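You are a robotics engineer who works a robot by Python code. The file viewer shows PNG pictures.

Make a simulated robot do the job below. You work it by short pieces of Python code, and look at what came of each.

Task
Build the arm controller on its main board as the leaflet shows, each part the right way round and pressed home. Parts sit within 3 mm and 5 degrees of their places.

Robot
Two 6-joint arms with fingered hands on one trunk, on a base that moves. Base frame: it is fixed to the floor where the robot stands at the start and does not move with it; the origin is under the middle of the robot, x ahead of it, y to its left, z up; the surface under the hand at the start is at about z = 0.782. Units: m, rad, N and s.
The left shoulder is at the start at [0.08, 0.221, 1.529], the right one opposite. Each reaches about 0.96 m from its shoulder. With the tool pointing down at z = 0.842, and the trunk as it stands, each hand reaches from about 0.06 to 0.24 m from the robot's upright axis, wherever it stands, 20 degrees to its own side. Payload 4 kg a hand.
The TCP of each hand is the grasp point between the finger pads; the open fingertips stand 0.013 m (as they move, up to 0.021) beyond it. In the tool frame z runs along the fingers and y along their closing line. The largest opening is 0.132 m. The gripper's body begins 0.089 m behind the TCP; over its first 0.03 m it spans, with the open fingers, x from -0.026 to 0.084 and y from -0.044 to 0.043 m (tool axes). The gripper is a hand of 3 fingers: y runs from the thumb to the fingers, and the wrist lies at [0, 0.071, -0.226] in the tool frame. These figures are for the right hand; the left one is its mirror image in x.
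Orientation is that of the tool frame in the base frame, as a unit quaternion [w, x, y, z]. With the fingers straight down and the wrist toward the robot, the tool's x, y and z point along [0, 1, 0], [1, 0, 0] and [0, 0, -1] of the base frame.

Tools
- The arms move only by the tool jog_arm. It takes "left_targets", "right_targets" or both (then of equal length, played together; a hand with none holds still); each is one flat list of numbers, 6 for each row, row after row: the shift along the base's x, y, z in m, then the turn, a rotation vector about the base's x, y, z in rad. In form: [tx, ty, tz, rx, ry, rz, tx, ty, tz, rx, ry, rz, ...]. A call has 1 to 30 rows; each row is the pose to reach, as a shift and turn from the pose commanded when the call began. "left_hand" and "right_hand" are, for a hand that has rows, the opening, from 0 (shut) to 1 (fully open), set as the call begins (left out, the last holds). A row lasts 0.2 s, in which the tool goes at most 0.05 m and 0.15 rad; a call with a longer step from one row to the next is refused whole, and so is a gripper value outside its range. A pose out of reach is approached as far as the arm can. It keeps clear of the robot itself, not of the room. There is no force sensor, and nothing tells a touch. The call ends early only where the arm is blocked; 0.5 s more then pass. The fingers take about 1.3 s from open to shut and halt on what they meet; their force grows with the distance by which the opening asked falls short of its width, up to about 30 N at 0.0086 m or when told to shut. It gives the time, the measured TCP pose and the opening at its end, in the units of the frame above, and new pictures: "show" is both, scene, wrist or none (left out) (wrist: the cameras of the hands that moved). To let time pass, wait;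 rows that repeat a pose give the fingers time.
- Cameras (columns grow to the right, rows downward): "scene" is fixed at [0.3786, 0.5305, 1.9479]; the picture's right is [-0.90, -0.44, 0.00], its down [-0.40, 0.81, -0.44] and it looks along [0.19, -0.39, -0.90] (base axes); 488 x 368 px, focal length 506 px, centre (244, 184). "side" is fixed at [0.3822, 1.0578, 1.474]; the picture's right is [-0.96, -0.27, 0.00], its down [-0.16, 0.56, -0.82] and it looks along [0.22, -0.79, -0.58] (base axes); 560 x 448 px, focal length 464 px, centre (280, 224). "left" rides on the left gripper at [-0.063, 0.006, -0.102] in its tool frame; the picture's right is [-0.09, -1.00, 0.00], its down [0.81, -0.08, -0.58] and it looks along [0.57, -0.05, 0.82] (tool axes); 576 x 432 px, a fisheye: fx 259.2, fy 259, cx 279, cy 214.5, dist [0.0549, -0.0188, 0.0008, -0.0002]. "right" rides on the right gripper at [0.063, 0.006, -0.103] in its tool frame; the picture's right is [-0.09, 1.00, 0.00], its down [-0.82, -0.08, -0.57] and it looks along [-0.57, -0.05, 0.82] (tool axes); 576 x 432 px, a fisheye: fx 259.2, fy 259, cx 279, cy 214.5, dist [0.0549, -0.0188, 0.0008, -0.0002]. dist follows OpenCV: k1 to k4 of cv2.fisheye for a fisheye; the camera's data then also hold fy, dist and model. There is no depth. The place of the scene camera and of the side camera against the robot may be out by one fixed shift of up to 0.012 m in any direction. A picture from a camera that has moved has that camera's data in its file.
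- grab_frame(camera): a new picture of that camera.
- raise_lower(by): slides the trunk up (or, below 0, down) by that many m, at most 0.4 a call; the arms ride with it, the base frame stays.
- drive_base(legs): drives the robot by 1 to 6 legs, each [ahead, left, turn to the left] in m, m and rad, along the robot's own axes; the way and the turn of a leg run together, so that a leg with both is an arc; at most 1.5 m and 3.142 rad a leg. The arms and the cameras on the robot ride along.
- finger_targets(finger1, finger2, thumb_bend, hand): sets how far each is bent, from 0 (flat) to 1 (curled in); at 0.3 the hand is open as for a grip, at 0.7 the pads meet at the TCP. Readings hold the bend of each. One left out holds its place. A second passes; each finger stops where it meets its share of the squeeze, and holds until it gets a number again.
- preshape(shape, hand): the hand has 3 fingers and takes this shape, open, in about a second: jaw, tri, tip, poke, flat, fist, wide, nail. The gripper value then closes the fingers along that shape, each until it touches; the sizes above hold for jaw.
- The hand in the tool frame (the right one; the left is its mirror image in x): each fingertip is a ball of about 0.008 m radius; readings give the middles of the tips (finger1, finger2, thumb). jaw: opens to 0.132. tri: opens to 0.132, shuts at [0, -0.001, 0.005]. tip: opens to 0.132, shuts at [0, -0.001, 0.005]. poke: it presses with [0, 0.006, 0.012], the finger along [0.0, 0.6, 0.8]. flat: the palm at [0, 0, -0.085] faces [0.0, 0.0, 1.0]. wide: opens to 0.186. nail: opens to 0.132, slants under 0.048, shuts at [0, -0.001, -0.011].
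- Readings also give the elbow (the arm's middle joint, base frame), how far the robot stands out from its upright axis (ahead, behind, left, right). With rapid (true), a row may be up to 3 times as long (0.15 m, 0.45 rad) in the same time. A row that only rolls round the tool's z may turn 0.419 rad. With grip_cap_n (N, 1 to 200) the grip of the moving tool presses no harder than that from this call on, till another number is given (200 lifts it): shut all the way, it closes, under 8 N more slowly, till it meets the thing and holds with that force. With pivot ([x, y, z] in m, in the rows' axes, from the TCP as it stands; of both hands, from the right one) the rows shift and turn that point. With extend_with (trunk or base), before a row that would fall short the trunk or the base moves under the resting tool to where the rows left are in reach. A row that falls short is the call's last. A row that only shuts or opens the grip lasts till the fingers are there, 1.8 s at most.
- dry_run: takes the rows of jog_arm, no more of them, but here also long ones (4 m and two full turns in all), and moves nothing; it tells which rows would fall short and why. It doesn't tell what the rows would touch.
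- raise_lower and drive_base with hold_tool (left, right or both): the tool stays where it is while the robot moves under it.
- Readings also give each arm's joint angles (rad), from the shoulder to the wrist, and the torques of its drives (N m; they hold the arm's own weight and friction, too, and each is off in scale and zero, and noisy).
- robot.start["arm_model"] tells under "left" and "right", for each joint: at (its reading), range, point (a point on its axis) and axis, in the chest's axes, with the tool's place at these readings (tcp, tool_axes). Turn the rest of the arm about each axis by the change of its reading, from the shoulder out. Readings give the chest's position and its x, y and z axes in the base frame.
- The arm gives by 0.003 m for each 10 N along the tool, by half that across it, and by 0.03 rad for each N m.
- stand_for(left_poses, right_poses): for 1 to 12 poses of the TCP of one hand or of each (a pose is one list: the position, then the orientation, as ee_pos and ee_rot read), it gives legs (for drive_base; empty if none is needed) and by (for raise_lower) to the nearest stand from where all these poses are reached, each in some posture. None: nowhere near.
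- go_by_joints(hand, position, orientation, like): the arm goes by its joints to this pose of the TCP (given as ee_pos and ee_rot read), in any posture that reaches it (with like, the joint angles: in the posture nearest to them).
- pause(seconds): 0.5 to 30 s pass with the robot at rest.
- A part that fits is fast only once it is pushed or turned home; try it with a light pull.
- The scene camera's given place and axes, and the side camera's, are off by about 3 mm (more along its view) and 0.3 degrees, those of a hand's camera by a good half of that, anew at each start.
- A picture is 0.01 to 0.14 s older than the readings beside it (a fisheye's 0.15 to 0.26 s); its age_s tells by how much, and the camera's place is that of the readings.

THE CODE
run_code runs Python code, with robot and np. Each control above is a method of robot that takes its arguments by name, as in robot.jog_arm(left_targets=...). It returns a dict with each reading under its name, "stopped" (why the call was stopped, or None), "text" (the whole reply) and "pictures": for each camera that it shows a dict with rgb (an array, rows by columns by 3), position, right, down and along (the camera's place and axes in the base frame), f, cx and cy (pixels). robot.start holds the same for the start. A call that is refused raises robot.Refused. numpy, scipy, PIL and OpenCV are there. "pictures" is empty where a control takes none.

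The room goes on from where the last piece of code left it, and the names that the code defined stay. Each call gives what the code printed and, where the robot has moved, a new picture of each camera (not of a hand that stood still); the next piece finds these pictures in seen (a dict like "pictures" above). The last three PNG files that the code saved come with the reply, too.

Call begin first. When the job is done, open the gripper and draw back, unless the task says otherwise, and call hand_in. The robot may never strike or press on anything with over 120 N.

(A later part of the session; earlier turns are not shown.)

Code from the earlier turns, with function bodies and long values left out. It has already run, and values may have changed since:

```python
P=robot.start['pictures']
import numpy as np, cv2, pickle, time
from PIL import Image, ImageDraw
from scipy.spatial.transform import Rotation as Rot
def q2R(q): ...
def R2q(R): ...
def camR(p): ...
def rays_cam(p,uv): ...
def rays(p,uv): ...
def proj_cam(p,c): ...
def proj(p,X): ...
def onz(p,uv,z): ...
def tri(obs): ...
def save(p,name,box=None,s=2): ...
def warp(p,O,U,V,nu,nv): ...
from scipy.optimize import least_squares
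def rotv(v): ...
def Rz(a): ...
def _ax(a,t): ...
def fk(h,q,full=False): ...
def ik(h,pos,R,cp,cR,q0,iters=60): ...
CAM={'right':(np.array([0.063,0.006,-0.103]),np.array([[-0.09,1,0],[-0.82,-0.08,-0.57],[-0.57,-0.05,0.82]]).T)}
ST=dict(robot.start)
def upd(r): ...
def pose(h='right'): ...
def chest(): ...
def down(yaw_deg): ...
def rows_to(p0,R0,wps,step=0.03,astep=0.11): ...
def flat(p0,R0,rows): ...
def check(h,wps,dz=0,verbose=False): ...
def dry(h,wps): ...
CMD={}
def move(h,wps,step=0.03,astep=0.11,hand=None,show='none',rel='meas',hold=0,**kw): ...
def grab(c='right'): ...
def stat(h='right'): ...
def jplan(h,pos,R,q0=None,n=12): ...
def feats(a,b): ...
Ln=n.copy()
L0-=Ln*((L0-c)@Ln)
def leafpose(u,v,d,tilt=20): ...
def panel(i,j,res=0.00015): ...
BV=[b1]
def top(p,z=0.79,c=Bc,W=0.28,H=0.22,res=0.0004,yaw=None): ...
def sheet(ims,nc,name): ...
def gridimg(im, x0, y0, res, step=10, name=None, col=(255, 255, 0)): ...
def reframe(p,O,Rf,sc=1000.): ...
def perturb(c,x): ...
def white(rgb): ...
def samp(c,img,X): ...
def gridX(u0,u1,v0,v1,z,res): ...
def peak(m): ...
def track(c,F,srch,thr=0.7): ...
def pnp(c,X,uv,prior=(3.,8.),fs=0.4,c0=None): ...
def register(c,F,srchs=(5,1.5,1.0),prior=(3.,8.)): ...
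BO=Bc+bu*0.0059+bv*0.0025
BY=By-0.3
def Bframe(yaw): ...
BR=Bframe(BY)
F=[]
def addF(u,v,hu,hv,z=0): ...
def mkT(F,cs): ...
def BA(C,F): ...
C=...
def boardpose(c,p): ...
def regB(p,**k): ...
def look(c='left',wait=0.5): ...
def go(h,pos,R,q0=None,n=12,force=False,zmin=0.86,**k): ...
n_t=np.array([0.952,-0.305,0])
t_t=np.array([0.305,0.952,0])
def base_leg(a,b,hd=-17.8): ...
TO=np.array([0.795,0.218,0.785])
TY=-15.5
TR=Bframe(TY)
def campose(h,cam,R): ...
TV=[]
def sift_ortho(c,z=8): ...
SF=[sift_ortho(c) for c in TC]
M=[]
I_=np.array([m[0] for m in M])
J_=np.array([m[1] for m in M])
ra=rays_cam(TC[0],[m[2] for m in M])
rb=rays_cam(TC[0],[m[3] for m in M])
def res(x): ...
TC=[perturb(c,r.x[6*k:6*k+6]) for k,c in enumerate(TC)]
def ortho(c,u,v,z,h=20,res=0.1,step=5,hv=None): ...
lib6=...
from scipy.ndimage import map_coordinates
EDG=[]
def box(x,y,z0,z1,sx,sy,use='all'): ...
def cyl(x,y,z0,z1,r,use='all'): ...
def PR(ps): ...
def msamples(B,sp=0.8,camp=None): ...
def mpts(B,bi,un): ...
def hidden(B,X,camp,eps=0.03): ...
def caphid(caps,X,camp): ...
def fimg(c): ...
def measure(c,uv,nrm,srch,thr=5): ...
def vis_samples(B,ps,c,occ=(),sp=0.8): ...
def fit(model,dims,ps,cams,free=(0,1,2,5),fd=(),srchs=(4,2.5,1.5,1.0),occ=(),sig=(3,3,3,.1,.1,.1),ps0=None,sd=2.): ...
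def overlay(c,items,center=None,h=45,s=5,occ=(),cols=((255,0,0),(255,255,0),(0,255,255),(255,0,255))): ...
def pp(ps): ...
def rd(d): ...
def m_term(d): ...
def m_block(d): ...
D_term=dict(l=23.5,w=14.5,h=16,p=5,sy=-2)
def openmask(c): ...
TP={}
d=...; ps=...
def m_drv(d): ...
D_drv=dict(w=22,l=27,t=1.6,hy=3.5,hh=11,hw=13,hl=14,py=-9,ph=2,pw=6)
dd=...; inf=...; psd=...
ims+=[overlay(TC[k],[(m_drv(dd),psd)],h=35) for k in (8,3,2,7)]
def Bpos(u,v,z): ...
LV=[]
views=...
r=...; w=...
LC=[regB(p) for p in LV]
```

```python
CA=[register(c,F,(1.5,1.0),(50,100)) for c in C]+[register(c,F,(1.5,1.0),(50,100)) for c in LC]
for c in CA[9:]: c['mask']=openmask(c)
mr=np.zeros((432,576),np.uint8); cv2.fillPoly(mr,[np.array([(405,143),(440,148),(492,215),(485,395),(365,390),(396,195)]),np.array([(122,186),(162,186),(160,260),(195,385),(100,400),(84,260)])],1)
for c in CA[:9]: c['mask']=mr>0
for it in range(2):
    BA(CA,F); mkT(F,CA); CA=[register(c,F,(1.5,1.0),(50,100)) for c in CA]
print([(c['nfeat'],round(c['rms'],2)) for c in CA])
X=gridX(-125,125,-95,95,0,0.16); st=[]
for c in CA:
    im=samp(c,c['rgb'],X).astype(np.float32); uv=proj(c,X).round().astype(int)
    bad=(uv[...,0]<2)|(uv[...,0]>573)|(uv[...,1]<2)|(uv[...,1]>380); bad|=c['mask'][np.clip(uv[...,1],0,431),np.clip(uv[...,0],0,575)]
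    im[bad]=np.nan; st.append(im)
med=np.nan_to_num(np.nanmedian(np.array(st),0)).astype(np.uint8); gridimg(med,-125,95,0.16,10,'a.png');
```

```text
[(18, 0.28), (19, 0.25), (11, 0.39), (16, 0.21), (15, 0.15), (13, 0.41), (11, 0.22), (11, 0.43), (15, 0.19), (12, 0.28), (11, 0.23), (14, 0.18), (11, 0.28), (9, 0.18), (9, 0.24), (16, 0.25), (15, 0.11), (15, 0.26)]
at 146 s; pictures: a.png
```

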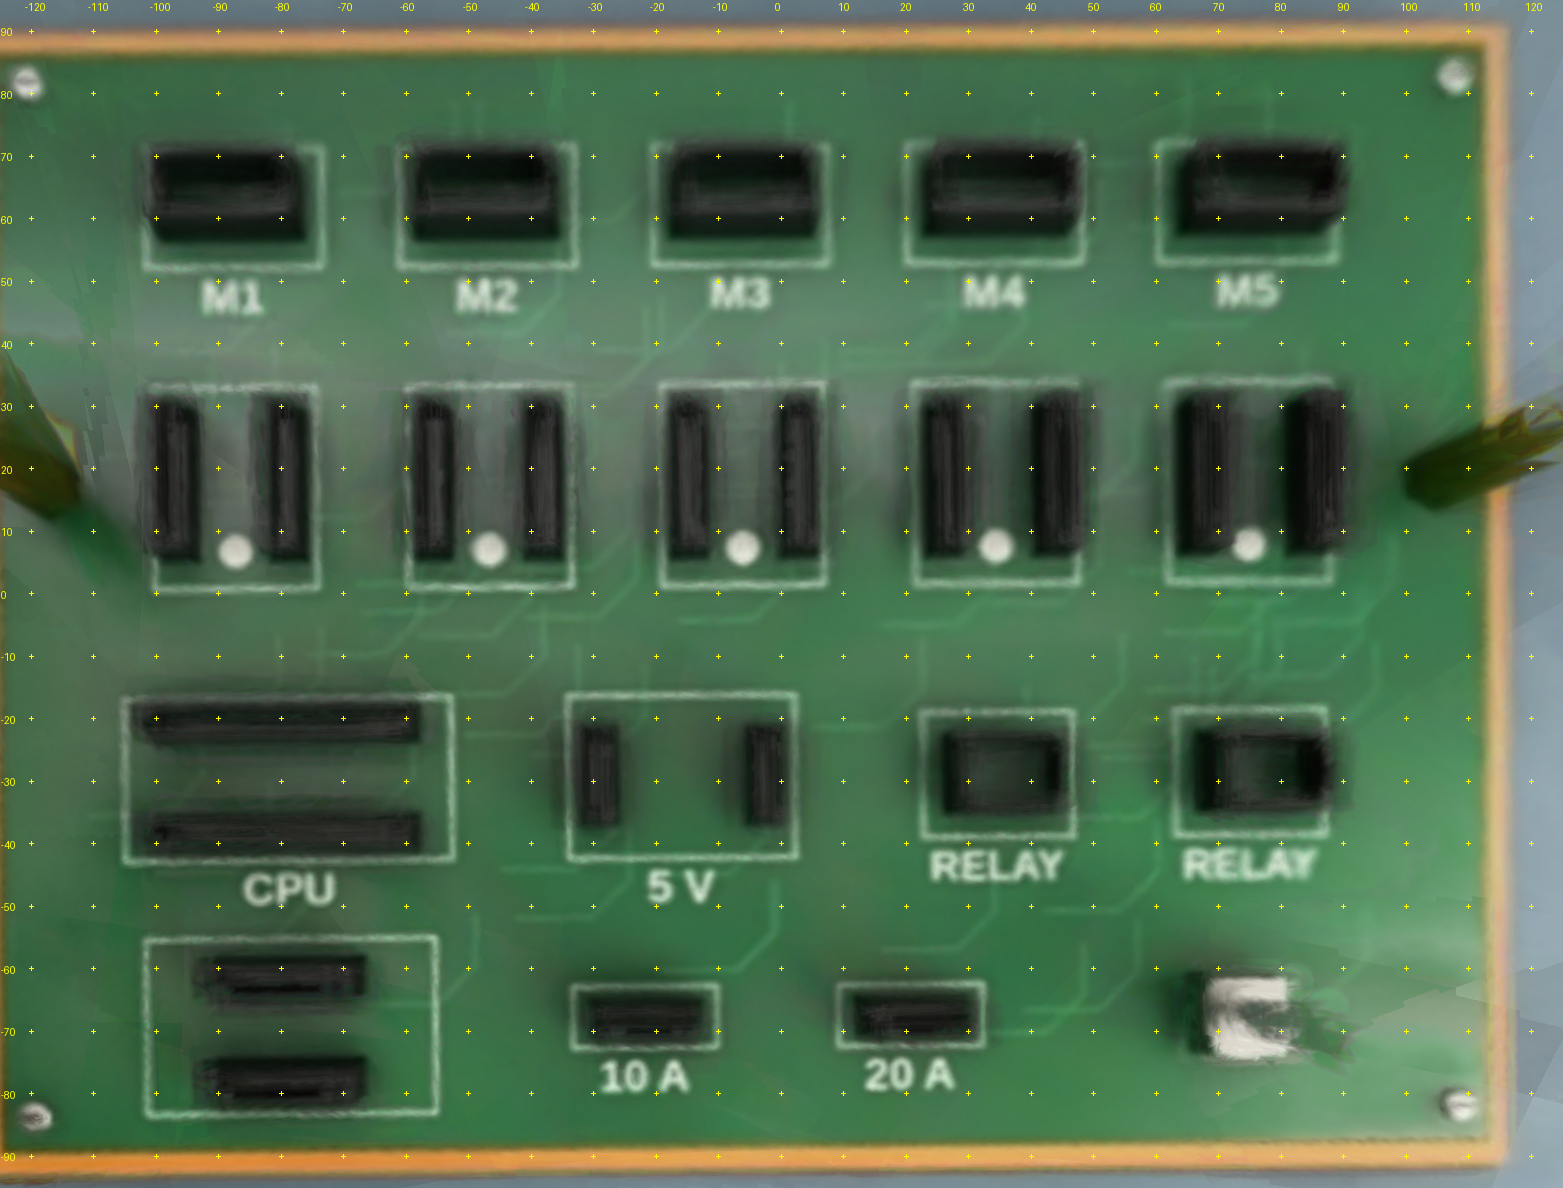

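```python
def simil(c,R2,t,s):
    d={k:v for k,v in c.items() if k!='obs'}; d['position']=s*(R2@(c['position']-t)); M=R2@camR(c); d['right'],d['down'],d['along']=M.T; return d
R2=Rz(np.radians(-0.37)); s=40/40.5
CA=[simil(c,R2,np.array([-6.2,-0.3,0]),s) for c in CA]
F=[]
for u in (-80,-40,0,40,80): addF(u,47.7,6,3.5); addF(u,7.5,3.5,4)
addF(-71.8,-45.8,8.5,3.5); addF(-10,-45.8,6.5,3.5); addF(40,-43,12,3.5); addF(80,-43,12,3.5); addF(-16,-76,8,3.5); addF(26,-76,8,3.5)
for u in(-113,113):
    for v in(-81.5,81.5): addF(u,v,3.5,3.5,0.7)
def okview(c,X):
    uv=proj(c,X).round().astype(int); return 12<uv[0]<565 and 12<uv[1]<370 and not c['mask'][uv[1]-10:uv[1]+10,uv[0]-10:uv[0]+10].any()
for f in F: mkT([f],[c for c in CA if okview(c,f['X'])])
for it in range(3):
    CA=[register(c,F,(1.5,1.0),(50,100)) for c in CA]; BA(CA,F); mkT(F,CA)
print([(c['nfeat'],round(c['rms'],2)) for c in CA])
def medview(cs,X):
    st=[]
    for c in cs:
        im=samp(c,c['rgb'],X).astype(np.float32); uv=proj(c,X).round().astype(int)
        bad=(uv[...,0]<2)|(uv[...,0]>573)|(uv[...,1]<2)|(uv[...,1]>380); bad|=c['mask'][np.clip(uv[...,1],0,431),np.clip(uv[...,0],0,575)]
        im[bad]=np.nan; st.append(im)
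    return np.nan_to_num(np.nanmedian(np.array(st),0)).astype(np.uint8)
med=medview(CA,gridX(-125,125,-95,95,0,0.16)); gridimg(med,-125,95,0.16,10,'a.png')
# scale + hand-eye from left views
def res(x,ret=False):
    Rb=rotv(x[3:6]*1e-3)@BR; o=BO+x[:3]*1e-3; r=[]
    for c,p in zip(CA[9:],LV):
        Rt=p['tcp'][1]; r.append((o+Rb@c['position']*(1+x[6]*.01)/1000-p['position']-Rt@x[7:10]*1e-3)*1000/0.8)
        r.append(Rot.from_matrix(Rb@camR(c)@(Rt@rotv(x[10:13]*1e-3)@Rt.T@camR(p)).T).as_rotvec()*1000/2)
    return np.concatenate(r+[x[7:10]/1.2,x[10:13]/2.5,x[3:5]/0.5])
r=least_squares(res,np.zeros(13)); print(r.x, np.sqrt(np.diag(np.linalg.inv(r.jac.T@r.jac))),np.std(r.fun))
```

```text
[(18, 0.2), (19, 0.14), (15, 0.25), (17, 0.2), (20, 0.16), (17, 0.24), (18, 0.25), (14, 0.17), (19, 0.17), (17, 0.25), (14, 0.21), (18, 0.26), (12, 0.23), (11, 0.18), (13, 0.3), (17, 0.22), (18, 0.23), (15, 0.15)]
[ 1.6171  8.081   3.3407 -0.062   0.7513  4.5629 -0.3797  1.6417  0.4518 -0.1181  4.1089 -0.7772  0.0657] [0.6263 0.6021 1.3756 0.4715 0.4703 2.1993 0.5199 0.6086 0.602  1.1239 0.7663 0.76   2.1399] 0.8876153557575253
at 146 s; pictures: a.png
```

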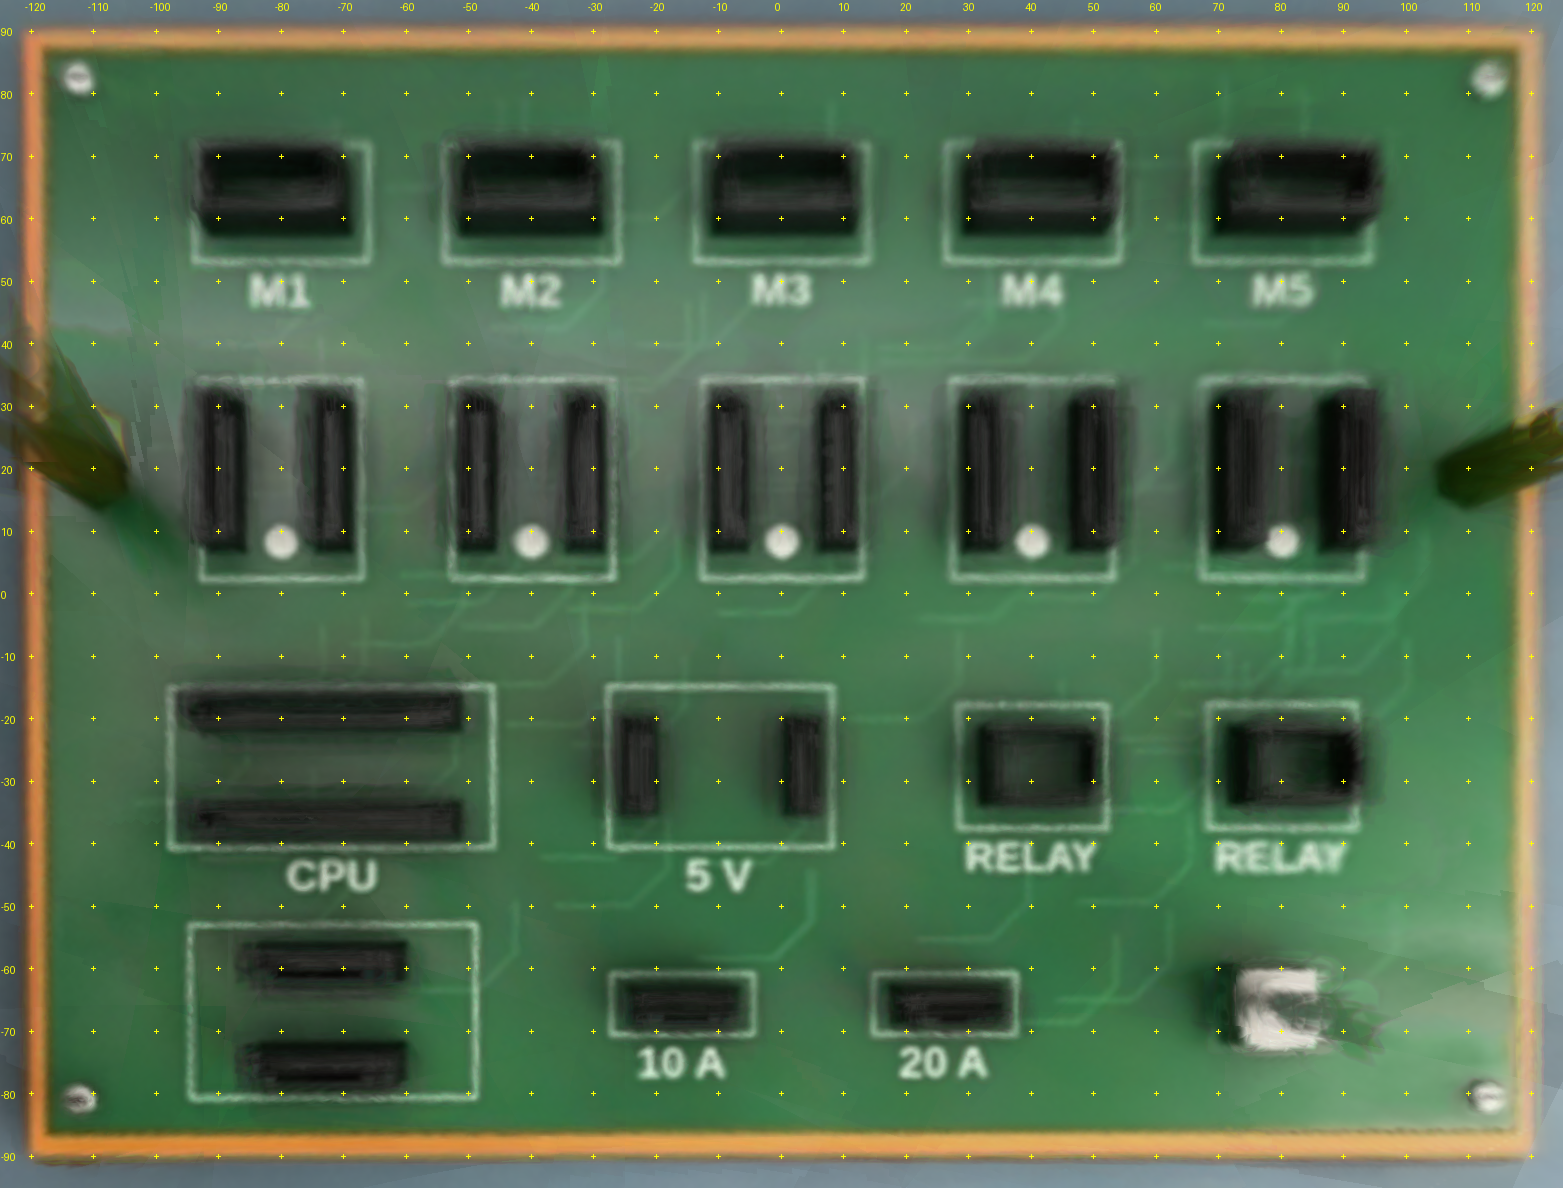

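```python
wm=white(med)
def ridge(kind,pos,a,b):
    s=np.arange(pos-1.5,pos+1.5,0.04); t=np.linspace(a,b,30)
    if kind=='u': U,V=np.meshgrid(s,t)
    else: V,U=np.meshgrid(s,t)
    pr=map_coordinates(wm,[(95-V)/0.16,(U+125)/0.16],order=1).mean(0); w=np.maximum(pr-0.5*pr.max(),0); return (w*s).sum()/w.sum()
RECT={}
for i,u in enumerate((-80,-40,0,40,80)): RECT['t%d'%i]=(u,62.5,28.2,19); RECT['d%d'%i]=(u,18.4,26,32)
RECT.update(cpu=(-72,-27.6,52,26),buck=(-10,-27.6,36,26),r0=(40,-27.6,24,20),r1=(80,-27.6,24,20),oled=(-72,-66.6,46,28),f0=(-16,-65.6,23,10),f1=(26,-65.6,23,10))
for k,(u,v,w,h) in RECT.items():
    l,r_,b,t=ridge('u',u-w/2,v-h/2+1,v-h/2+4),ridge('u',u+w/2,v-h/2+1,v-h/2+4),ridge('v',v-h/2,u-w/2+1,u+w/2-1),ridge('v',v+h/2,u-w/2+1,u+w/2-1)
    print(k,np.round([(l+r_)/2,(b+t)/2,r_-l,t-b,b,t],2))
def m_sock(d): return [box(0,0,0,d['h'],d['l'],d['w'])]
def m_sock2u(d): return [box(s*d['s']/2,0,0,d['h'],d['l'],d['w']) for s in(-1,1)]
def m_sock2v(d): return [box(0,s*d['s']/2,0,d['h'],d['l'],d['w']) for s in(-1,1)]
SK={}
for i,u in enumerate((-80,-40,0,40,80)): SK['t%d'%i]=(m_sock,dict(l=22.5,w=10.5,h=7),u,62.5); SK['d%d'%i]=(m_sock2u,dict(l=6,w=24,h=7,s=17),u,18.4)
SK.update(cpu=(m_sock2v,dict(l=42,w=6,h=7,s=17),-72,-27.6),buck=(m_sock2u,dict(l=6,w=16,h=7,s=25),-10,-27.6),r0=(m_sock,dict(l=17,w=13,h=7),40,-27.6),r1=(m_sock,dict(l=17,w=13,h=7),80,-27.6),oled=(m_sock2v,dict(l=24,w=6,h=7,s=16),-72,-66.6),f0=(m_sock,dict(l=18,w=6,h=7),-16,-65.6),f1=(m_sock,dict(l=18,w=6,h=7),26,-65.6))
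SF_={}
for k,(m,d,u,v) in SK.items():
    cams=[c for c in CA if np.linalg.norm(c['position']-[u,v,0])<225]
    ps,d2,inf=fit(m,d,[u,v,0,0,0,0],cams,free=(0,1),fd=tuple(d),srchs=(2,1.2,1.0)); print(k,pp(ps),rd(d2),inf); SF_[k]=(m,d2,ps)
sheet([overlay(CA[j],[(SF_[k][0](SF_[k][1]),SF_[k][2])],h=35) for k in('t1','d1') for j in (3,10,4,13)],4,'a.png')
```

```text
t0 [-79.96  62.56  27.8   18.77  53.17  71.95]
d0 [-79.95  18.38  25.67  31.91   2.43  34.33]
t1 [-39.97  62.65  27.77  18.88  53.21  72.09]
d1 [-39.88  18.43  25.85  31.91   2.48  34.39]
t2 [ 0.03 62.56 27.55 18.66 53.23 71.89]
d2 [ 0.09 18.47 25.55 31.85  2.54 34.4 ]
t3 [40.19 62.63 27.75 18.77 53.24 72.02]
d3 [40.17 18.48 25.7  31.82  2.57 34.39]
t4 [80.06 62.67 27.87 18.82 53.26 72.08]
d4 [80.13 18.49 25.54 31.76  2.61 34.37]
cpu [-71.95 -27.63  51.71  25.89 -40.58 -14.69]
buck [ -9.82 -27.62  35.73  25.71 -40.48 -14.77]
r0 [ 40.17 -27.58  23.7   19.72 -37.44 -17.72]
r1 [ 80.09 -27.54  23.58  19.79 -37.43 -17.64]
oled [-71.76 -66.76  45.6   27.72 -80.62 -52.89]
f0 [-15.87 -65.64  22.78   9.82 -70.55 -60.72]
f1 [ 26.09 -65.6   22.82   9.78 -70.49 -60.71]
t0 [-80.16 61.81 0.00 | 0.0 0.0 0.0] {'l': 23.33, 'w': 9.38, 'h': 7.87} {'n': 948, 'inl': 0.81, 'med': 0.15}
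d0 [-80.04 18.42 0.00 | 0.0 0.0 0.0] {'l': 6.57, 'w': 23.91, 'h': 8.12, 's': 17.32} {'n': 2730, 'inl': 0.83, 'med': 0.2}
t1 [-40.01 61.85 0.00 | 0.0 0.0 0.0] {'l': 23.17, 'w': 9.36, 'h': 7.84} {'n': 1266, 'inl': 0.76, 'med': 0.18}
d1 [-39.96 18.48 0.00 | 0.0 0.0 0.0] {'l': 6.55, 'w': 24.03, 'h': 8.14, 's': 17.29} {'n': 3556, 'inl': 0.81, 'med': 0.19}
t2 [0.05 61.87 0.00 | 0.0 0.0 0.0] {'l': 23.31, 'w': 9.4, 'h': 7.78} {'n': 1721, 'inl': 0.79, 'med': 0.19}
d2 [0.09 18.55 0.00 | 0.0 0.0 0.0] {'l': 6.49, 'w': 24.02, 'h': 8.03, 's': 17.24} {'n': 4136, 'inl': 0.82, 'med': 0.2}
t3 [40.17 61.81 0.00 | 0.0 0.0 0.0] {'l': 23.14, 'w': 9.33, 'h': 7.95} {'n': 1040, 'inl': 0.8, 'med': 0.19}
d3 [40.16 18.57 0.00 | 0.0 0.0 0.0] {'l': 6.43, 'w': 23.96, 'h': 7.94, 's': 17.3} {'n': 3535, 'inl': 0.82, 'med': 0.18}
t4 [80.22 62.65 0.00 | 0.0 0.0 0.0] {'l': 23.05, 'w': 11.1, 'h': 8.02} {'n': 882, 'inl': 0.86, 'med': 0.18}
d4 [80.18 18.57 0.00 | 0.0 0.0 0.0] {'l': 6.47, 'w': 23.97, 'h': 7.98, 's': 17.34} {'n': 2203, 'inl': 0.82, 'med': 0.19}
cpu [-71.96 -27.68 0.00 | 0.0 0.0 0.0] {'l': 42.09, 'w': 6.57, 'h': 8.21, 's': 17.28} {'n': 4556, 'inl': 0.77, 'med': 0.24}
buck [-9.84 -27.51 0.00 | 0.0 0.0 0.0] {'l': 6.52, 'w': 16.13, 'h': 8.25, 's': 26.02} {'n': 2837, 'inl': 0.77, 'med': 0.21}
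r0 [40.13 -27.54 0.00 | 0.0 0.0 0.0] {'l': 17.81, 'w': 13.12, 'h': 8.08} {'n': 1896, 'inl': 0.8, 'med': 0.2}
r1 [79.38 -27.59 0.00 | 0.0 0.0 0.0] {'l': 16.5, 'w': 13.04, 'h': 8.07} {'n': 1120, 'inl': 0.77, 'med': 0.22}
oled [-71.88 -66.74 0.00 | 0.0 0.0 0.0] {'l': 24.08, 'w': 6.48, 'h': 8.02, 's': 15.98} {'n': 2599, 'inl': 0.83, 'med': 0.22}
f0 [-15.74 -65.45 0.00 | 0.0 0.0 0.0] {'l': 18.03, 'w': 6.3, 'h': 8.58} {'n': 1345, 'inl': 0.56, 'med': 0.36}
f1 [26.14 -65.46 0.00 | 0.0 0.0 0.0] {'l': 18.06, 'w': 6.27, 'h': 8.49} {'n': 1265, 'inl': 0.59, 'med': 0.33}
at 146 s; pictures: a.png
```

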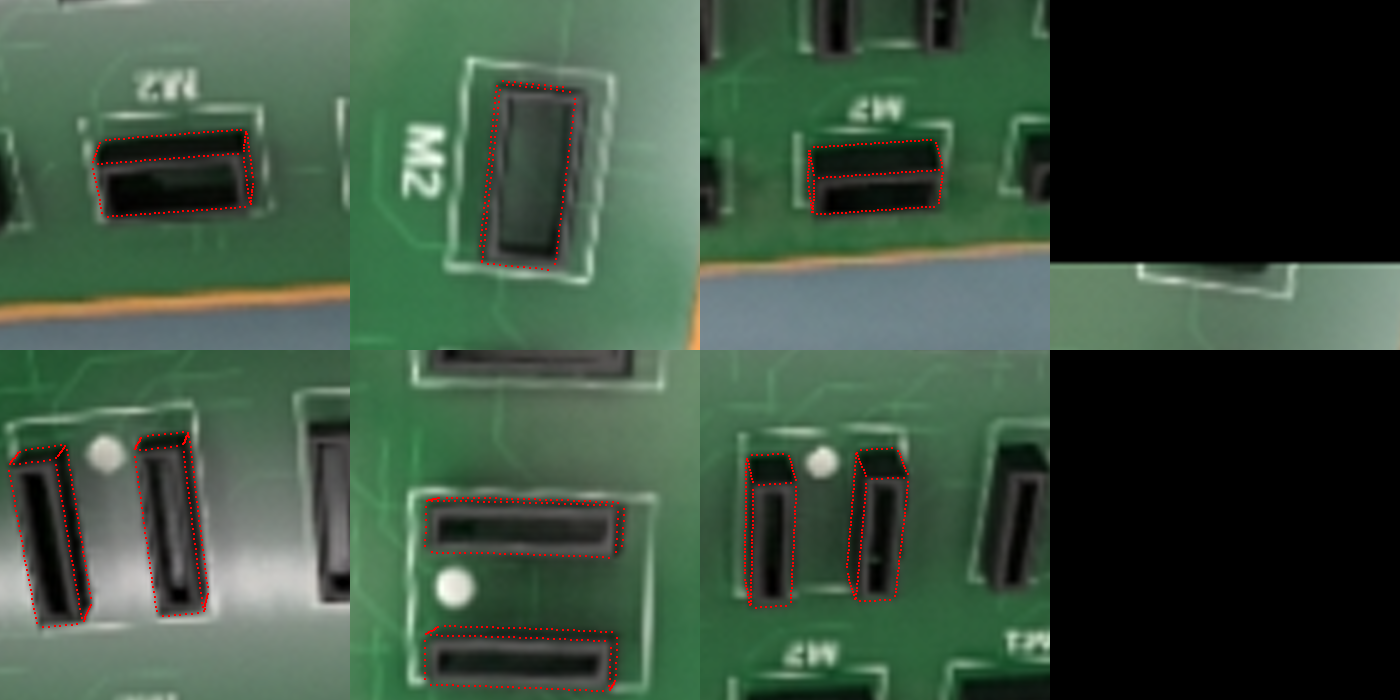

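```python
sh=np.array([0.07,0.48,0])
CA=[simil(c,np.eye(3),sh,1) for c in CA]
for f in F: f['X']=f['X']-sh
def res(x):
    Rb=rotv(x[3:6]*1e-3)@BR; o=BO+x[:3]*1e-3; r=[]
    for c,p in zip(CA[9:],LV):
        Rt=p['tcp'][1]; r.append((o+Rb@c['position']/1000-p['position']-Rt@x[7:10]*1e-3)*1000/0.8)
        r.append(Rot.from_matrix(Rb@camR(c)@(Rt@rotv(x[10:13]*1e-3)@Rt.T@camR(p)).T).as_rotvec()*1000/2)
    for c,p in zip(CA[:9],BV):
        Rt=p['tcp'][1]; r.append((o+Rb@c['position']/1000-p['position']-Rt@x[13:16]*1e-3)*1000/1.5)
        r.append(Rot.from_matrix(Rb@camR(c)@(Rt@rotv(x[16:19]*1e-3)@Rt.T@camR(p)).T).as_rotvec()*1000/6)
    return np.concatenate(r+[x[6:7],x[7:10]/1.2,x[10:13]/2.5,x[13:16]/1.2,x[16:19]/2.5,x[3:5]/0.01])
r=least_squares(res,np.zeros(19)); print(r.x.round(2))
BO=BO+r.x[:3]*1e-3; BY=BY+np.degrees(r.x[5]*1e-3); BR=Bframe(BY); HE={'left':(r.x[7:10]*1e-3,r.x[10:13]*1e-3),'right':(r.x[13:16]*1e-3,r.x[16:19]*1e-3)}
print(BO,BY)
lib7=r'''
PLACE={}
for i,u in enumerate((-80,-40,0,40,80)): PLACE['t%d'%i]=(u,62.1); PLACE['d%d'%i]=(u,18)
PLACE.update(cpu=(-72,-28.1),buck=(-10,-28.1),r0=(40,-28.1),r1=(80,-28.1),oled=(-72,-67.2),f0=(-16,-66.05),f1=(26,-66.05),knob=(80,-66))
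RSZ=dict(t=(27.8,18.8),d=(25.7,31.85),c=(51.7,25.85),b=(35.7,25.75),r=(23.7,19.75),o=(45.65,27.75),f=(22.8,9.8))
SOCK=[]; LX=[]; LD=[]
for k,(u,v) in PLACE.items():
    t=k[0]
    if t=='t': SOCK+=[box(u,v,0,8,23.15,11.1)]
    if t=='d': SOCK+=[box(u+s*8.65,v,0,8,6.5,24) for s in(-1,1)]
    if t=='c': SOCK+=[box(u,v+s*8.65,0,8,42.05,6.5) for s in(-1,1)]
    if t=='b': SOCK+=[box(u+s*13,v,0,8,6.5,16.05) for s in(-1,1)]
    if t=='r': SOCK+=[box(u,v,0,8,18,13.05)]
    if t=='o': SOCK+=[box(u,v+s*8,0,8,24.05,6.5) for s in(-1,1)]
    if t=='f': SOCK+=[box(u,v,0,8,18.05,6.3)]
    if t in RSZ:
        w,h=RSZ[t]
        for s in(-1,1):
            for a in np.arange(-w/2+1.5,w/2-1.4,1.2): LX.append([u+a,v+s*h/2,0]); LD.append([1,0,0])
            for a in np.arange(-h/2+1.5,h/2-1.4,1.2): LX.append([u+s*w/2,v+a,0]); LD.append([0,1,0])
LX=np.array(LX); LD=np.array(LD,float)
FIXED=[cyl(-110,18,0,55,5,'none'),cyl(110,18,0,55,5,'none'),box(80,-66,0,8,13,13,'none'),cyl(80,-66,0,22,3.5,'none')]
PLACED={}
def occl(extra=()): return FIXED+[b for v in PLACED.values() for b in v]+list(extra)
def shiftB(B,ps,g=0):
    R=PR(np.array(ps,float)); return [dict(b,c=R@b['c']+ps[:3],h=(b['h'] if b.get('cyl') else np.abs(R)@b['h'])+g,use='none') for b in B]
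def grab(c='left'):
    r=robot.grab_frame(camera=c); upd(r); p=dict(r['pictures'][c])
    if c in('left','right'):
        p['tcp']=pose(c); Rt=p['tcp'][1]; p['tips']=np.array(ST[c+'_fingertips']); p['q']=np.array(ST[c+'_joint angles']); p['hand']=c
        p['position']=p['position']+Rt@HE[c][0]; M=Rt@rotv(HE[c][1])@Rt.T@camR(p); p['right'],p['down'],p['along']=M.T
    return p
def toolframe(c,p):
    # tool pose (mm) in the frame of camera record c, given its raw record p
    U_,_,V_=np.linalg.svd(camR(p)); M=camR(c)@(U_@V_).T
    return c['position']+M@(p['tcp'][0]-p['position'])*1000, M@p['tcp'][1]
def fcaps(tips,o,R):
    caps=[]
    for i,t in enumerate(np.array(tips)*1000):
        s=1 if i<2 else -1; Bs=np.array([t[0],s*31,-92.]); k=np.clip((74-abs(t[1]))/66,0,1)
        K=t*0.53+Bs*0.47+np.array([0,s*21*k,6*k])
        caps+=[(o+R@t,o+R@(t+K)/2,9.3),(o+R@(t+K)/2,o+R@K,11),(o+R@K,o+R@Bs,13)]
    return caps
def inimg(c,uv):
    ok=(uv[:,0]>4)&(uv[:,0]<571)&(uv[:,1]>4)&(uv[:,1]<378)&(np.hypot(uv[:,0]-279,uv[:,1]-214.5)<285)
    if 'mask' in c: ok&=~c['mask'][np.clip(uv[:,1].round().astype(int),0,431),np.clip(uv[:,0].round().astype(int),0,575)]
    return ok
def ridges(c,occ,srch):
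    uv=proj(c,LX); ok=inimg(c,uv); X=LX[ok]; D=LD[ok]
    ok=~hidden([dict(b,h=b['h']+0.7) for b in SOCK+occ],X,c['position'])
    if 'caps' in c: ok&=~caphid(c['caps'],X,c['position'])
    X=X[ok]; D=D[ok]
    if len(X)==0: return X,np.zeros((0,2)),np.zeros((0,2))
    uv=proj(c,X); t=proj(c,X+D*0.1)-uv; t/=np.linalg.norm(t,axis=1)[:,None]; n=np.stack([-t[:,1],t[:,0]],1)
    s=np.arange(-srch-1.5,srch+1.51,0.25); g0=fimg(c).mean(2); pr=0
    for k in(-1.5,-.5,.5,1.5):
        g=(uv[:,None]+s[None,:,None]*n[:,None]+k*t[:,None]).astype(np.float32); pr=pr+cv2.remap(g0,g[...,0],g[...,1],cv2.INTER_CUBIC)/4
    G=pr[:,6:-6]-np.maximum(pr[:,:-12],pr[:,12:]); i=np.clip(G.argmax(1),1,G.shape[1]-2); m=np.arange(len(i)); P_=pr[:,6:-6]
    a,b,d=P_[m,i-1],P_[m,i],P_[m,i+1]; off=s[6:-6][i]+0.25*np.clip(0.5*(a-d)/(a-2*b+d-1e-9),-1,1); k=G[m,i]>10
    return X[k],(uv+n*off[:,None])[k],n[k]
def regfull(p,extra=(),caps2=None,init=None,ret_e=False):
    c0=reframe(p,BO,BR); c=c0 if init is None else dict(c0,position=init['position'],right=init['right'],down=init['down'],along=init['along'])
    occ=occl(extra)
    def setcaps(c):
        if 'hand' in p: c['caps']=fcaps(p['tips'],*toolframe(c,p))+(caps2 or [])
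    setcaps(c); Xf=np.array([f['X'] for f in F]); vis=~hidden(SOCK+occ,Xf+[0,0,.1],c['position'])
    if 'caps' in c: vis&=~caphid(c['caps'],Xf,c['position'])
    FF=[f for f,v in zip(F,vis) if v]
    if init is None: c=register(c,FF,(4.5,1.5),(1.5,3.))
    w=np.array([1.5]*3+[3.]*3)
    for sr in((3,1.5,1.0) if c.get('nfeat',0)<4 else (1.5,1.0)):
        setcaps(c); o=track(c,FF,1.0,0.75); Xp=np.array([FF[i]['X'] for i,_,_ in o]).reshape(-1,3); up=np.array([a for _,a,_ in o]).reshape(-1,2)
        Xl,ul,nl=ridges(c,occ,sr)
        bi,un,ue,ne=vis_samples(SOCK,np.zeros(6),c,[dict(b,h=b['h']+0.8) for b in occ],2.0); Xe=mpts(SOCK,bi,un); off,we=measure(c,ue,ne,sr,14); k=we>0; Xe,ue,ne=Xe[k],(ue+ne*off[:,None])[k],ne[k]
        d0=np.r_[c['position']-c0['position'],Rot.from_matrix(camR(c)@camR(c0).T).as_rotvec()*1e3]
        def res(x):
            cc=perturb(c,x); return np.r_[(proj(cc,Xp)-up).ravel().repeat(4),((proj(cc,Xl)-ul)*nl).sum(1),0.7*((proj(cc,Xe)-ue)*ne).sum(1),np.tile(0.25*(x+d0)/w,4)]
        r=least_squares(res,np.zeros(6),loss='cauchy',f_scale=max(0.3,sr/4)); c=perturb(c,r.x)
    setcaps(c); e=np.abs(r.fun[:-24]); c['info']='np %d nl %d ne %d med %.2f'%(len(Xp),len(Xl),len(Xe),np.median(e)); c['raw']=p
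    return c
'''
open('lib7.py','w').write(lib7); exec(lib7)
t0_=time.time()
for p,c1 in zip(LV[:5],CA[9:]):
    p=dict(p,hand='left'); c=regfull(p); print(c['info'],(c['position']-c1['position']).round(2),(Rot.from_matrix(camR(c)@camR(c1).T).as_rotvec()*1e3).round(1))
print(time.time()-t0_)
def showcaps(c):
    X=c['position']+rays(c,np.stack(np.meshgrid(np.arange(0,576,4),np.arange(0,432,4)),-1).reshape(-1,2))*300; h=caphid(c['caps'],X,c['position']).reshape(108,144)
    im=c['rgb'].copy(); im[::4,::4][h]=(255,0,0); return im
Image.fromarray(showcaps(c)).save('a.png')
```

```text
[ 2.08  7.48  2.4   0.    0.    2.97 -0.    1.82  0.46  0.13  4.66 -0.91  1.58  0.45  0.8  -0.58  1.33 -3.84 -1.78]
[ 0.5596 -0.2774  0.7924] -13.630061212947451
np 16 nl 786 ne 1045 med 0.15 [-0.34  0.58 -0.14] [-2.3 -2.  -1. ]
np 14 nl 898 ne 1004 med 0.15 [-0.33  0.73 -0.28] [-4.  -2.  -0.7]
np 16 nl 835 ne 1044 med 0.14 [-0.2   0.5   0.23] [-2.6 -0.7 -1.1]
np 12 nl 579 ne 645 med 0.12 [-0.26  0.32  0.04] [-1.8 -1.1 -0.5]
np 11 nl 598 ne 500 med 0.14 [ 0.03  0.97 -0.38] [-5.6  0.5 -0. ]
2.843095302581787
at 146 s; pictures: a.png
```

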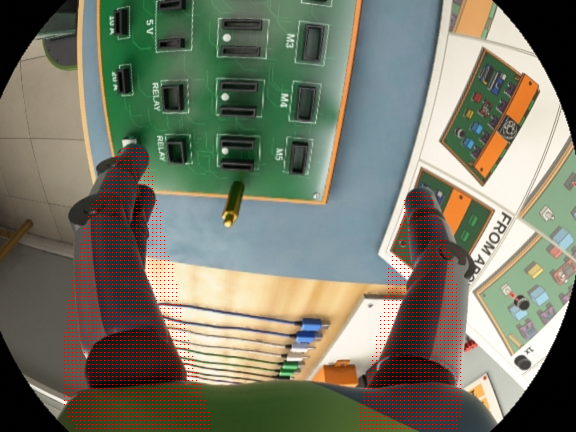

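```python
for h,pts in (('left',[('open f mid',(95,208),-0.023),('open f dist',(113,164),-0.021),('open thumb',(449,262),-0.011)]),('right',[('.15 f mid',(416,208),0.023),('.15 f dist',(353,165),0.021),('.15 thumb',(148,247),0.011),('shut f mid',(386,205),0.023),('shut f dist',(322,167),0.021),('shut thumb',(170,243),0.011)])):
    o,M=CAM[h]
    for nm,uv,x in pts:
        d=M@rays_cam(P[h],uv)[0]; print(nm,((o+d*(x-o[0])/d[0])*1000).round(1))
def fcaps(tips,o,R):
    caps=[]
    for i,t in enumerate(np.array(tips)*1000):
        s=1 if i<2 else -1; Bs=np.array([t[0],s*32,-95.]); y=abs(t[1])
        K=np.array([t[0],s*np.interp(y,[0,17,74],[38,48,69]),np.interp(y,[0,17,74],[-30,-32,-40])]); Mi=(t+K)/2+[0,s*2,1]
        caps+=[(o+R@t,o+R@Mi,9.3),(o+R@Mi,o+R@K,11),(o+R@K,o+R@Bs,13)]
    return caps
for it in range(2):
    CB=[regfull(dict(p,hand='right')) for p in BV]+[regfull(dict(p,hand='left')) for p in LV]
    for c in CB: c['obs']=track(c,F,1.5,0.8)
    mkT(F,CB)
def res(x):
    Rb=rotv(x[3:6]*1e-3)@BR; o=BO+x[:3]*1e-3; r=[]
    for c,p in zip(CB[9:],LV):
        Rt=p['tcp'][1]; r.append((o+Rb@c['position']/1000-p['position']-Rt@x[7:10]*1e-3)*1000/0.8)
        r.append(Rot.from_matrix(Rb@camR(c)@(Rt@rotv(x[10:13]*1e-3)@Rt.T@camR(p)).T).as_rotvec()*1000/2)
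    for c,p in zip(CB[:9],BV):
        Rt=p['tcp'][1]; r.append((o+Rb@c['position']/1000-p['position']-Rt@x[13:16]*1e-3)*1000/1.5)
        r.append(Rot.from_matrix(Rb@camR(c)@(Rt@rotv(x[16:19]*1e-3)@Rt.T@camR(p)).T).as_rotvec()*1000/6)
    return np.concatenate(r+[x[6:7],x[7:10]/1.2,x[10:13]/2.5,x[13:16]/1.2,x[16:19]/2.5,x[3:5]/0.01])
r=least_squares(res,np.zeros(19)); print(r.x.round(2)); print([c['info'][-4:] for c in CB]); print(r.fun[:54].reshape(9,6).round(1))
BO=BO+r.x[:3]*1e-3; BY=BY+np.degrees(r.x[5]*1e-3); BR=Bframe(BY); HE={'left':(r.x[7:10]*1e-3,r.x[10:13]*1e-3),'right':(r.x[13:16]*1e-3,r.x[16:19]*1e-3)}
print(BO,BY)
def Tpos(u,v,z): return TO+TR@np.array([u,v,z])/1000.
def chest_at(a,b,z,hd=-17.4): return a*n_t+b*t_t+np.array([0,0,z]),Rz(np.radians(hd))
def margin(h,pos,R,a,b,z,q0=None):
    q,e,m=ik(h,pos,R,*chest_at(a,b,z),q0 or ([-0.5,0.3,0,1.4,-0.6,-1.2,-2.2] if h=='left' else [0.5,0.3,0,1.4,-0.6,-1.2,-2.2])); return m if e<1e-3 else -1
print('t4 tray',Tpos(22.5,50,15)@n_t,Tpos(22.5,50,15)@t_t)
for z in (1.45,1.40):
  print(z,'b:',np.arange(-0.1,0.71,0.1))
  for nm,pos,yaw in [('t4',Tpos(22.5,50,20),TY-180),('t0',Tpos(-170,50,20),TY-180),('M5',Bpos(80,62,20),BY-180),('M1',Bpos(-80,62,20),BY-180)]:
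    print(nm,np.round([margin('left',pos,down(yaw),0.13,b,z) for b in np.arange(-0.1,0.71,0.1)],2))
```

```text
open f mid [-23.   54.5 -49.7]
open f dist [-21.   68.2 -16.9]
open thumb [-11.  -56.8 -49.5]
.15 f mid [ 23.   40.4 -46.3]
.15 f dist [ 21.   30.3 -12.1]
.15 thumb [ 11.  -44.9 -40.6]
shut f mid [ 23.   32.1 -43.7]
shut f dist [ 21.   18.1 -12.1]
shut thumb [ 11.  -36.7 -39. ]
[-0.49  0.21 -0.01 -0.    0.    0.01  0.    1.42  0.43  0.21  2.33  0.43  2.34  0.58  1.01 -0.57  1.21 -3.15 -1.41]
['0.15', '0.14', '0.13', '0.13', '0.14', '0.10', '0.10', '0.10', '0.14', '0.15', '0.15', '0.14', '0.11', '0.15', '0.10', '0.11', '0.12', '0.15']
[[ 0.1  0.7  1.3 -0.1  0.1 -0.1]
 [ 0.8 -0.3  0.7  0.5  0.4 -0.3]
 [-1.  -0.7 -0.5  0.3 -0.8  0.2]
 [-0.9 -0.  -1.  -0.7 -0.6 -0.2]
 [ 0.1  0.6 -0.9  1.2  0.6  0.6]
 [ 0.1 -1.1  0.9  1.4 -0.1 -1.1]
 [-0.1 -0.9  0.4 -0.6 -1.   0.4]
 [ 0.5 -0.  -0.8 -0.5 -2.1 -0. ]
 [ 0.1  0.7 -0.5  0.3  0.2  0. ]]
[ 0.5591 -0.2772  0.7924] -13.629529708059652
t4 tray 0.7411828627774718 0.42951093004654073
1.45 b: [-0.1  0.   0.1  0.2  0.3  0.4  0.5  0.6  0.7]
t4 [-1.   -1.   -1.   -1.    0.19  0.46  0.74 -1.   -1.  ]
t0 [-1.   -1.   -1.   -1.   -1.   -1.    0.21  0.48  0.75]
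M5 [ 0.75  0.64 -1.   -1.   -1.   -1.   -1.   -1.   -1.  ]
M1 [ 0.37  0.62  0.85  0.33 -1.   -1.   -1.   -1.   -1.  ]
1.4 b: [-0.1  0.   0.1  0.2  0.3  0.4  0.5  0.6  0.7]
t4 [-1.   -1.   -1.   -1.    0.15  0.39  0.62  0.48 -1.  ]
t0 [-1.   -1.   -1.   -1.   -1.   -1.    0.17  0.41  0.64]
M5 [ 0.66  0.87 -1.   -1.   -1.   -1.   -1.   -1.   -1.  ]
M1 [ 0.32  0.55  0.75  0.75 -1.   -1.   -1.   -1.   -1.  ]
at 146 s; pictures: none, as the robot has not moved
```

```python
lib8=r'''
def fcaps(tips,o,R):
    caps=[]
    for i,t in enumerate(np.array(tips)*1000):
        s=1 if i<2 else -1; Bs=np.array([t[0],s*32,-95.]); y=abs(t[1])
        if i<2: K=np.array([t[0],np.interp(y,[0,17,74],[32,40.5,54.5]),np.interp(y,[0,17,74],[-44,-46,-50])]); Mi=np.array([t[0],np.interp(y,[0,17,74],[18,30.3,68]),np.interp(y,[0,17,74],[-12,-12,-17])])
        else: K=np.array([t[0],-np.interp(y,[0,17,74],[37,45,57]),np.interp(y,[0,17,74],[-39,-41,-49])]); Mi=(t+K)/2
        caps+=[(o+R@t,o+R@Mi,9.5),(o+R@Mi,o+R@K,11.5),(o+R@K,o+R@Bs,13)]
    return caps
def base_ab():
    x,y,h=ST['robot x, y, heading']; return np.array([x,y,0])@n_t,np.array([x,y,0])@t_t,np.degrees(h)
def drive(b,a=0.13,hd=-17.8):
    assert min(pose('left')[0][2],pose('right')[0][2])>0.885
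    r=upd(robot.drive_base(legs=[base_leg(a,b,hd)])); CMD.clear()
    print('base',np.round(base_ab(),3),r['stopped']); assert not r['stopped']
def trunk(z):
    d=z-ST['chest position'][2]
    if abs(d)>0.01: r=upd(robot.raise_lower(by=float(d),hold_tool='both')); CMD.clear(); assert not r['stopped'],r['text']
def mv(h,wps,**k):
    c=check(h,wps)
    assert c['err']<0.001 and c['maxstep']<0.5,c
    r=move(h,wps,**k); assert not r['stopped']
    assert np.linalg.norm(pose(h)[0]-wps[-1][0])<0.008,r['text']
    return r
def nudge(h,d,rv=(0,0,0),n=1,hold=0,**k):
    rows=[float(x) for i in list(range(1,n+1))+[n]*hold for x in np.r_[np.array(d)*i/n,np.array(rv)*i/n]]
    r=upd(robot.jog_arm(**{h+'_targets':rows},**k)); CMD.pop(h,None)
    if r['stopped']: print('STOPPED',r['stopped'])
    return r
def grip(o,cap=None,h='left'):
    k={h+'_hand':float(o)}
    if cap: k['grip_cap_n']=cap
    return nudge(h,[0,0,0],**k)
def W(mm): return mm/132.
def trayc(p):
    c=reframe(p,TO,TR); c['caps']=fcaps(p['tips'],*toolframe(c,p)); c['raw']=p; return c
def intool(c,ps):
    o,R=toolframe(c,c['raw']); return R.T@(ps[:3]-o),R.T@PR(ps)
def R2ps(t,R):
    e=Rot.from_matrix(R).as_euler('ZYX'); v=Rot.from_matrix(Rz(-e[0])@R).as_rotvec(); return np.array([*t,v[0],v[1],e[0]+v[2]])
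'''
open('lib8.py','w').write(lib8); exec(lib8)
p,R=pose('left'); mv('left',[(p*[1,1,0]+[0,0,0.905],down(BY-180))])
drive(0.42); trunk(1.43)
ps=TP['t4'].copy(); ps[2]=22.7
mv('left',[(Tpos(ps[0],ps[1],115),down(TY-180)),(Tpos(ps[0],ps[1],ps[2]+30),down(TY-180))],hand=W(30)); stat('left')
c=trayc(look()); ps,d,inf=fit(m_term,D_term|dict(l=23.4,w=14.5,h=14.7),ps,[c],sig=(3,3,1,.1,.1,.1)); print(pp(ps),inf,intool(c,ps)[0])
Image.fromarray(overlay(c,[(m_term(d),ps)],h=70,s=5)).save('a.png')
```

```text
base [  0.131   0.429 -17.647] None
left [0.8367 0.1834 0.838 ] yaw 164.6 z [ 0.0012 -0.0016 -1.    ] w 0.0305 q [-0.452  0.358  0.     1.237 -0.37  -0.988 -2.545] chest [0.2566, 0.3654, 1.4325] t 153.5
[22.34 49.81 21.54 | 0.0 0.0 -0.3] {'n': 94, 'inl': 0.35, 'med': 0.28} [ 0.0409 -0.3737 31.3601]
at 154 s; pictures: scene, right, left, side, a.png
```

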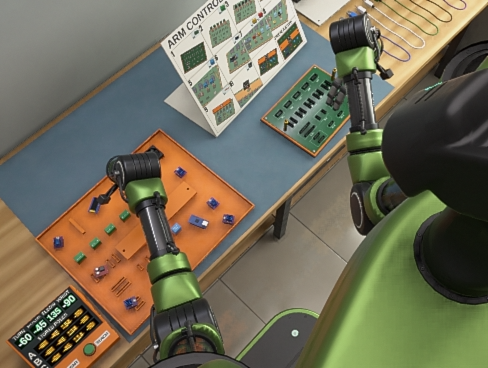

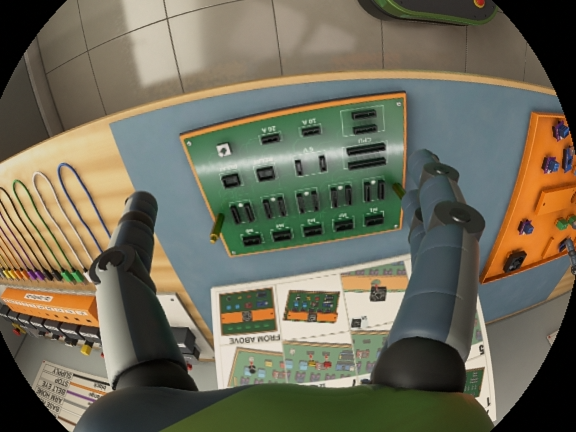

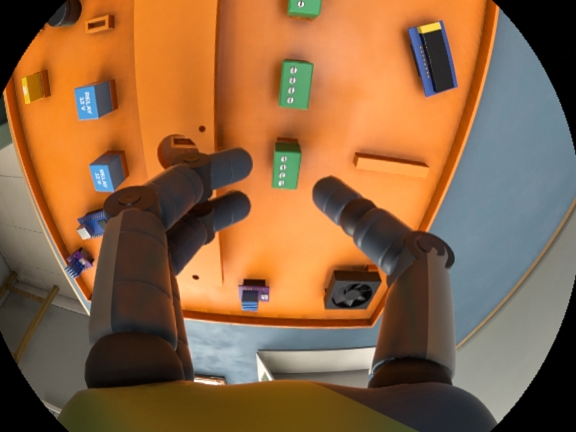

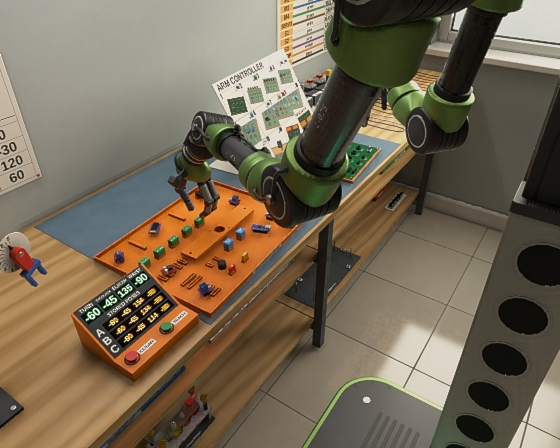

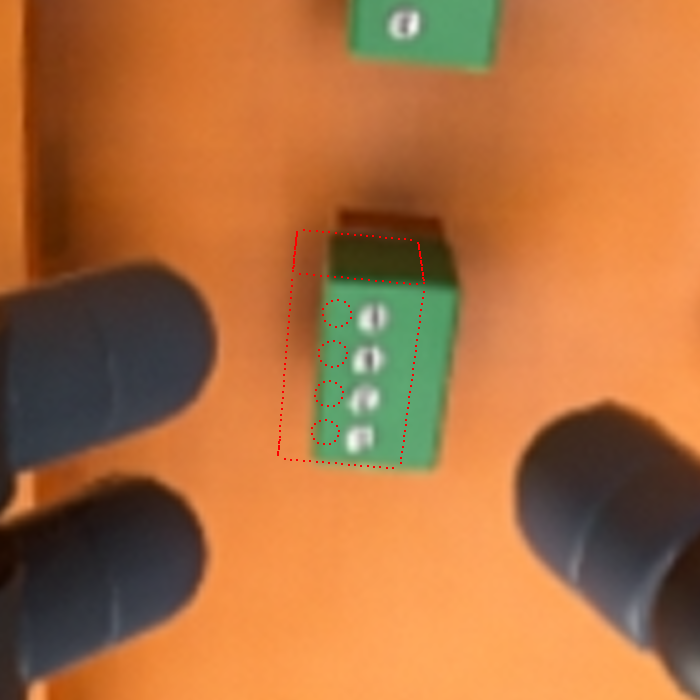

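```python
lib9=r'''
def coarse(B,ps,cams,rng=8,step=0.6,yaws=(0,),zs=(0,),occ=()):
    best=(-1,None); g=np.arange(-rng,rng+.01,step); dx,dy=np.meshgrid(g,g); Dl=np.stack([dx.ravel(),dy.ravel(),0*dx.ravel()],1)
    for c in cams:
        if 'gx' not in c:
            f=cv2.GaussianBlur(c['rgb'].astype(np.float32),(0,0),0.8); c['gx']=cv2.Sobel(f,-1,1,0)/8; c['gy']=cv2.Sobel(f,-1,0,1)/8
    for yw in yaws:
      for z in zs:
        p=np.array(ps,float)+[0,0,z,0,0,np.radians(yw)]; sc=0; n=0
        for c in cams:
            bi,un,uv,nr=vis_samples(B,p,c,occ,1.2); X=mpts(B,bi,un)@PR(p).T+p[:3]
            U=proj(c,X[None]+Dl[:,None]).astype(np.float32)
            G=cv2.remap(c['gx'],U[...,0],U[...,1],cv2.INTER_LINEAR)*nr[None,:,:1]+cv2.remap(c['gy'],U[...,0],U[...,1],cv2.INTER_LINEAR)*nr[None,:,1:]
            sc=sc+np.minimum(np.linalg.norm(G,axis=2),25).sum(1); n+=len(X)
        i=np.argmax(sc)
        if sc[i]/n>best[0]: best=(sc[i]/n,p+np.r_[Dl[i],0,0,0])
    return best[1]
'''
open('lib9.py','w').write(lib9); exec(lib9)
D_term.update(l=23.4,w=14.5,h=14.7)
p0=coarse(m_term(D_term),ps,[c]); ps,d,inf=fit(m_term,D_term,p0,[c],sig=(3,3,1,.1,.1,.1),srchs=(2,1.2,1)); print(pp(ps),inf,intool(c,ps)[0])
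pr=grab('right'); cr=regfull(pr); print(cr['info'],boardpose(cr,pr)[0]-BO,np.degrees(Rot.from_matrix(boardpose(cr,pr)[1]@BR.T).as_rotvec()))
Image.fromarray(overlay(c,[(m_term(d),ps)],h=40,s=6)).save('a.png')
```

```text
[22.11 53.74 22.37 | 0.0 0.0 0.0] {'n': 225, 'inl': 0.83, 'med': 0.23} [-0.1845 -4.3133 30.5456]
np 17 nl 621 ne 1047 med 0.17 [ 0.0007 -0.0014  0.    ] [ 0.0777  0.103  -0.0563]
at 154 s; pictures: a.png
```

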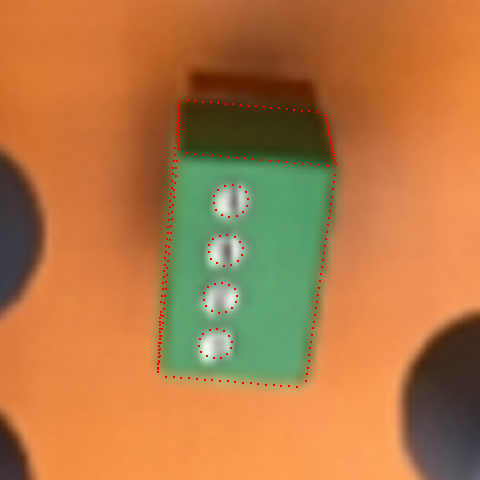

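```python
def align_to(c,ps,off,Rpt,h='left',step=0.008,yaw_only=True):
    # move so the part origin is at 'off' (mm, tool frame) and part rotation in tool = Rpt
    o,R=toolframe(c,c['raw']); Rw=c['raw']['tcp'][1]; M=Rw@R.T   # frame->base
    Rn=PR(ps)@Rpt.T; on=ps[:3]-Rn@np.array(off,float)
    d=M@(on-o)/1000; rv=M@Rot.from_matrix(Rn@R.T).as_rotvec()
    n=int(max(1,np.ceil(np.linalg.norm(d)/step),np.ceil(np.linalg.norm(rv)/0.1)))
    r=nudge(h,d,rv,n); assert not r['stopped']; return d,rv
R180=(TR.T@down(TY-180)).T
print(R180)
align_to(c,ps,(0,0,14),R180)
c=trayc(look()); p0=coarse(m_term(D_term),ps,[c],4); ps,d,inf=fit(m_term,D_term,p0,[c],sig=(3,3,1,.1,.1,.1),srchs=(2,1.2,1)); print(pp(ps),inf,intool(c,ps)[0])
align_to(c,ps,(0,0,0),R180)
c=trayc(look()); p0=coarse(m_term(D_term),ps,[c],4); ps,d,inf=fit(m_term,D_term,p0,[c],sig=(3,3,1,.1,.1,.1),srchs=(2,1.2,1)); print(pp(ps),inf,intool(c,ps)[0])
Image.fromarray(overlay(c,[(m_term(d),ps)],h=70,s=5)).save('a.png')
```

```text
[[ 1.  0.  0.]
 [ 0. -1.  0.]
 [ 0.  0. -1.]]
[23.55 53.18 22.44 | 0.0 0.0 -0.0] {'n': 182, 'inl': 0.83, 'med': 0.25} [ 2.2924 -0.377  14.6585]
[21.65 51.62 22.33 | 0.0 0.0 -0.1] {'n': 176, 'inl': 0.79, 'med': 0.24} [-3.4104  2.8509 -0.8331]
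at 157 s; pictures: scene, left, side, a.png
```

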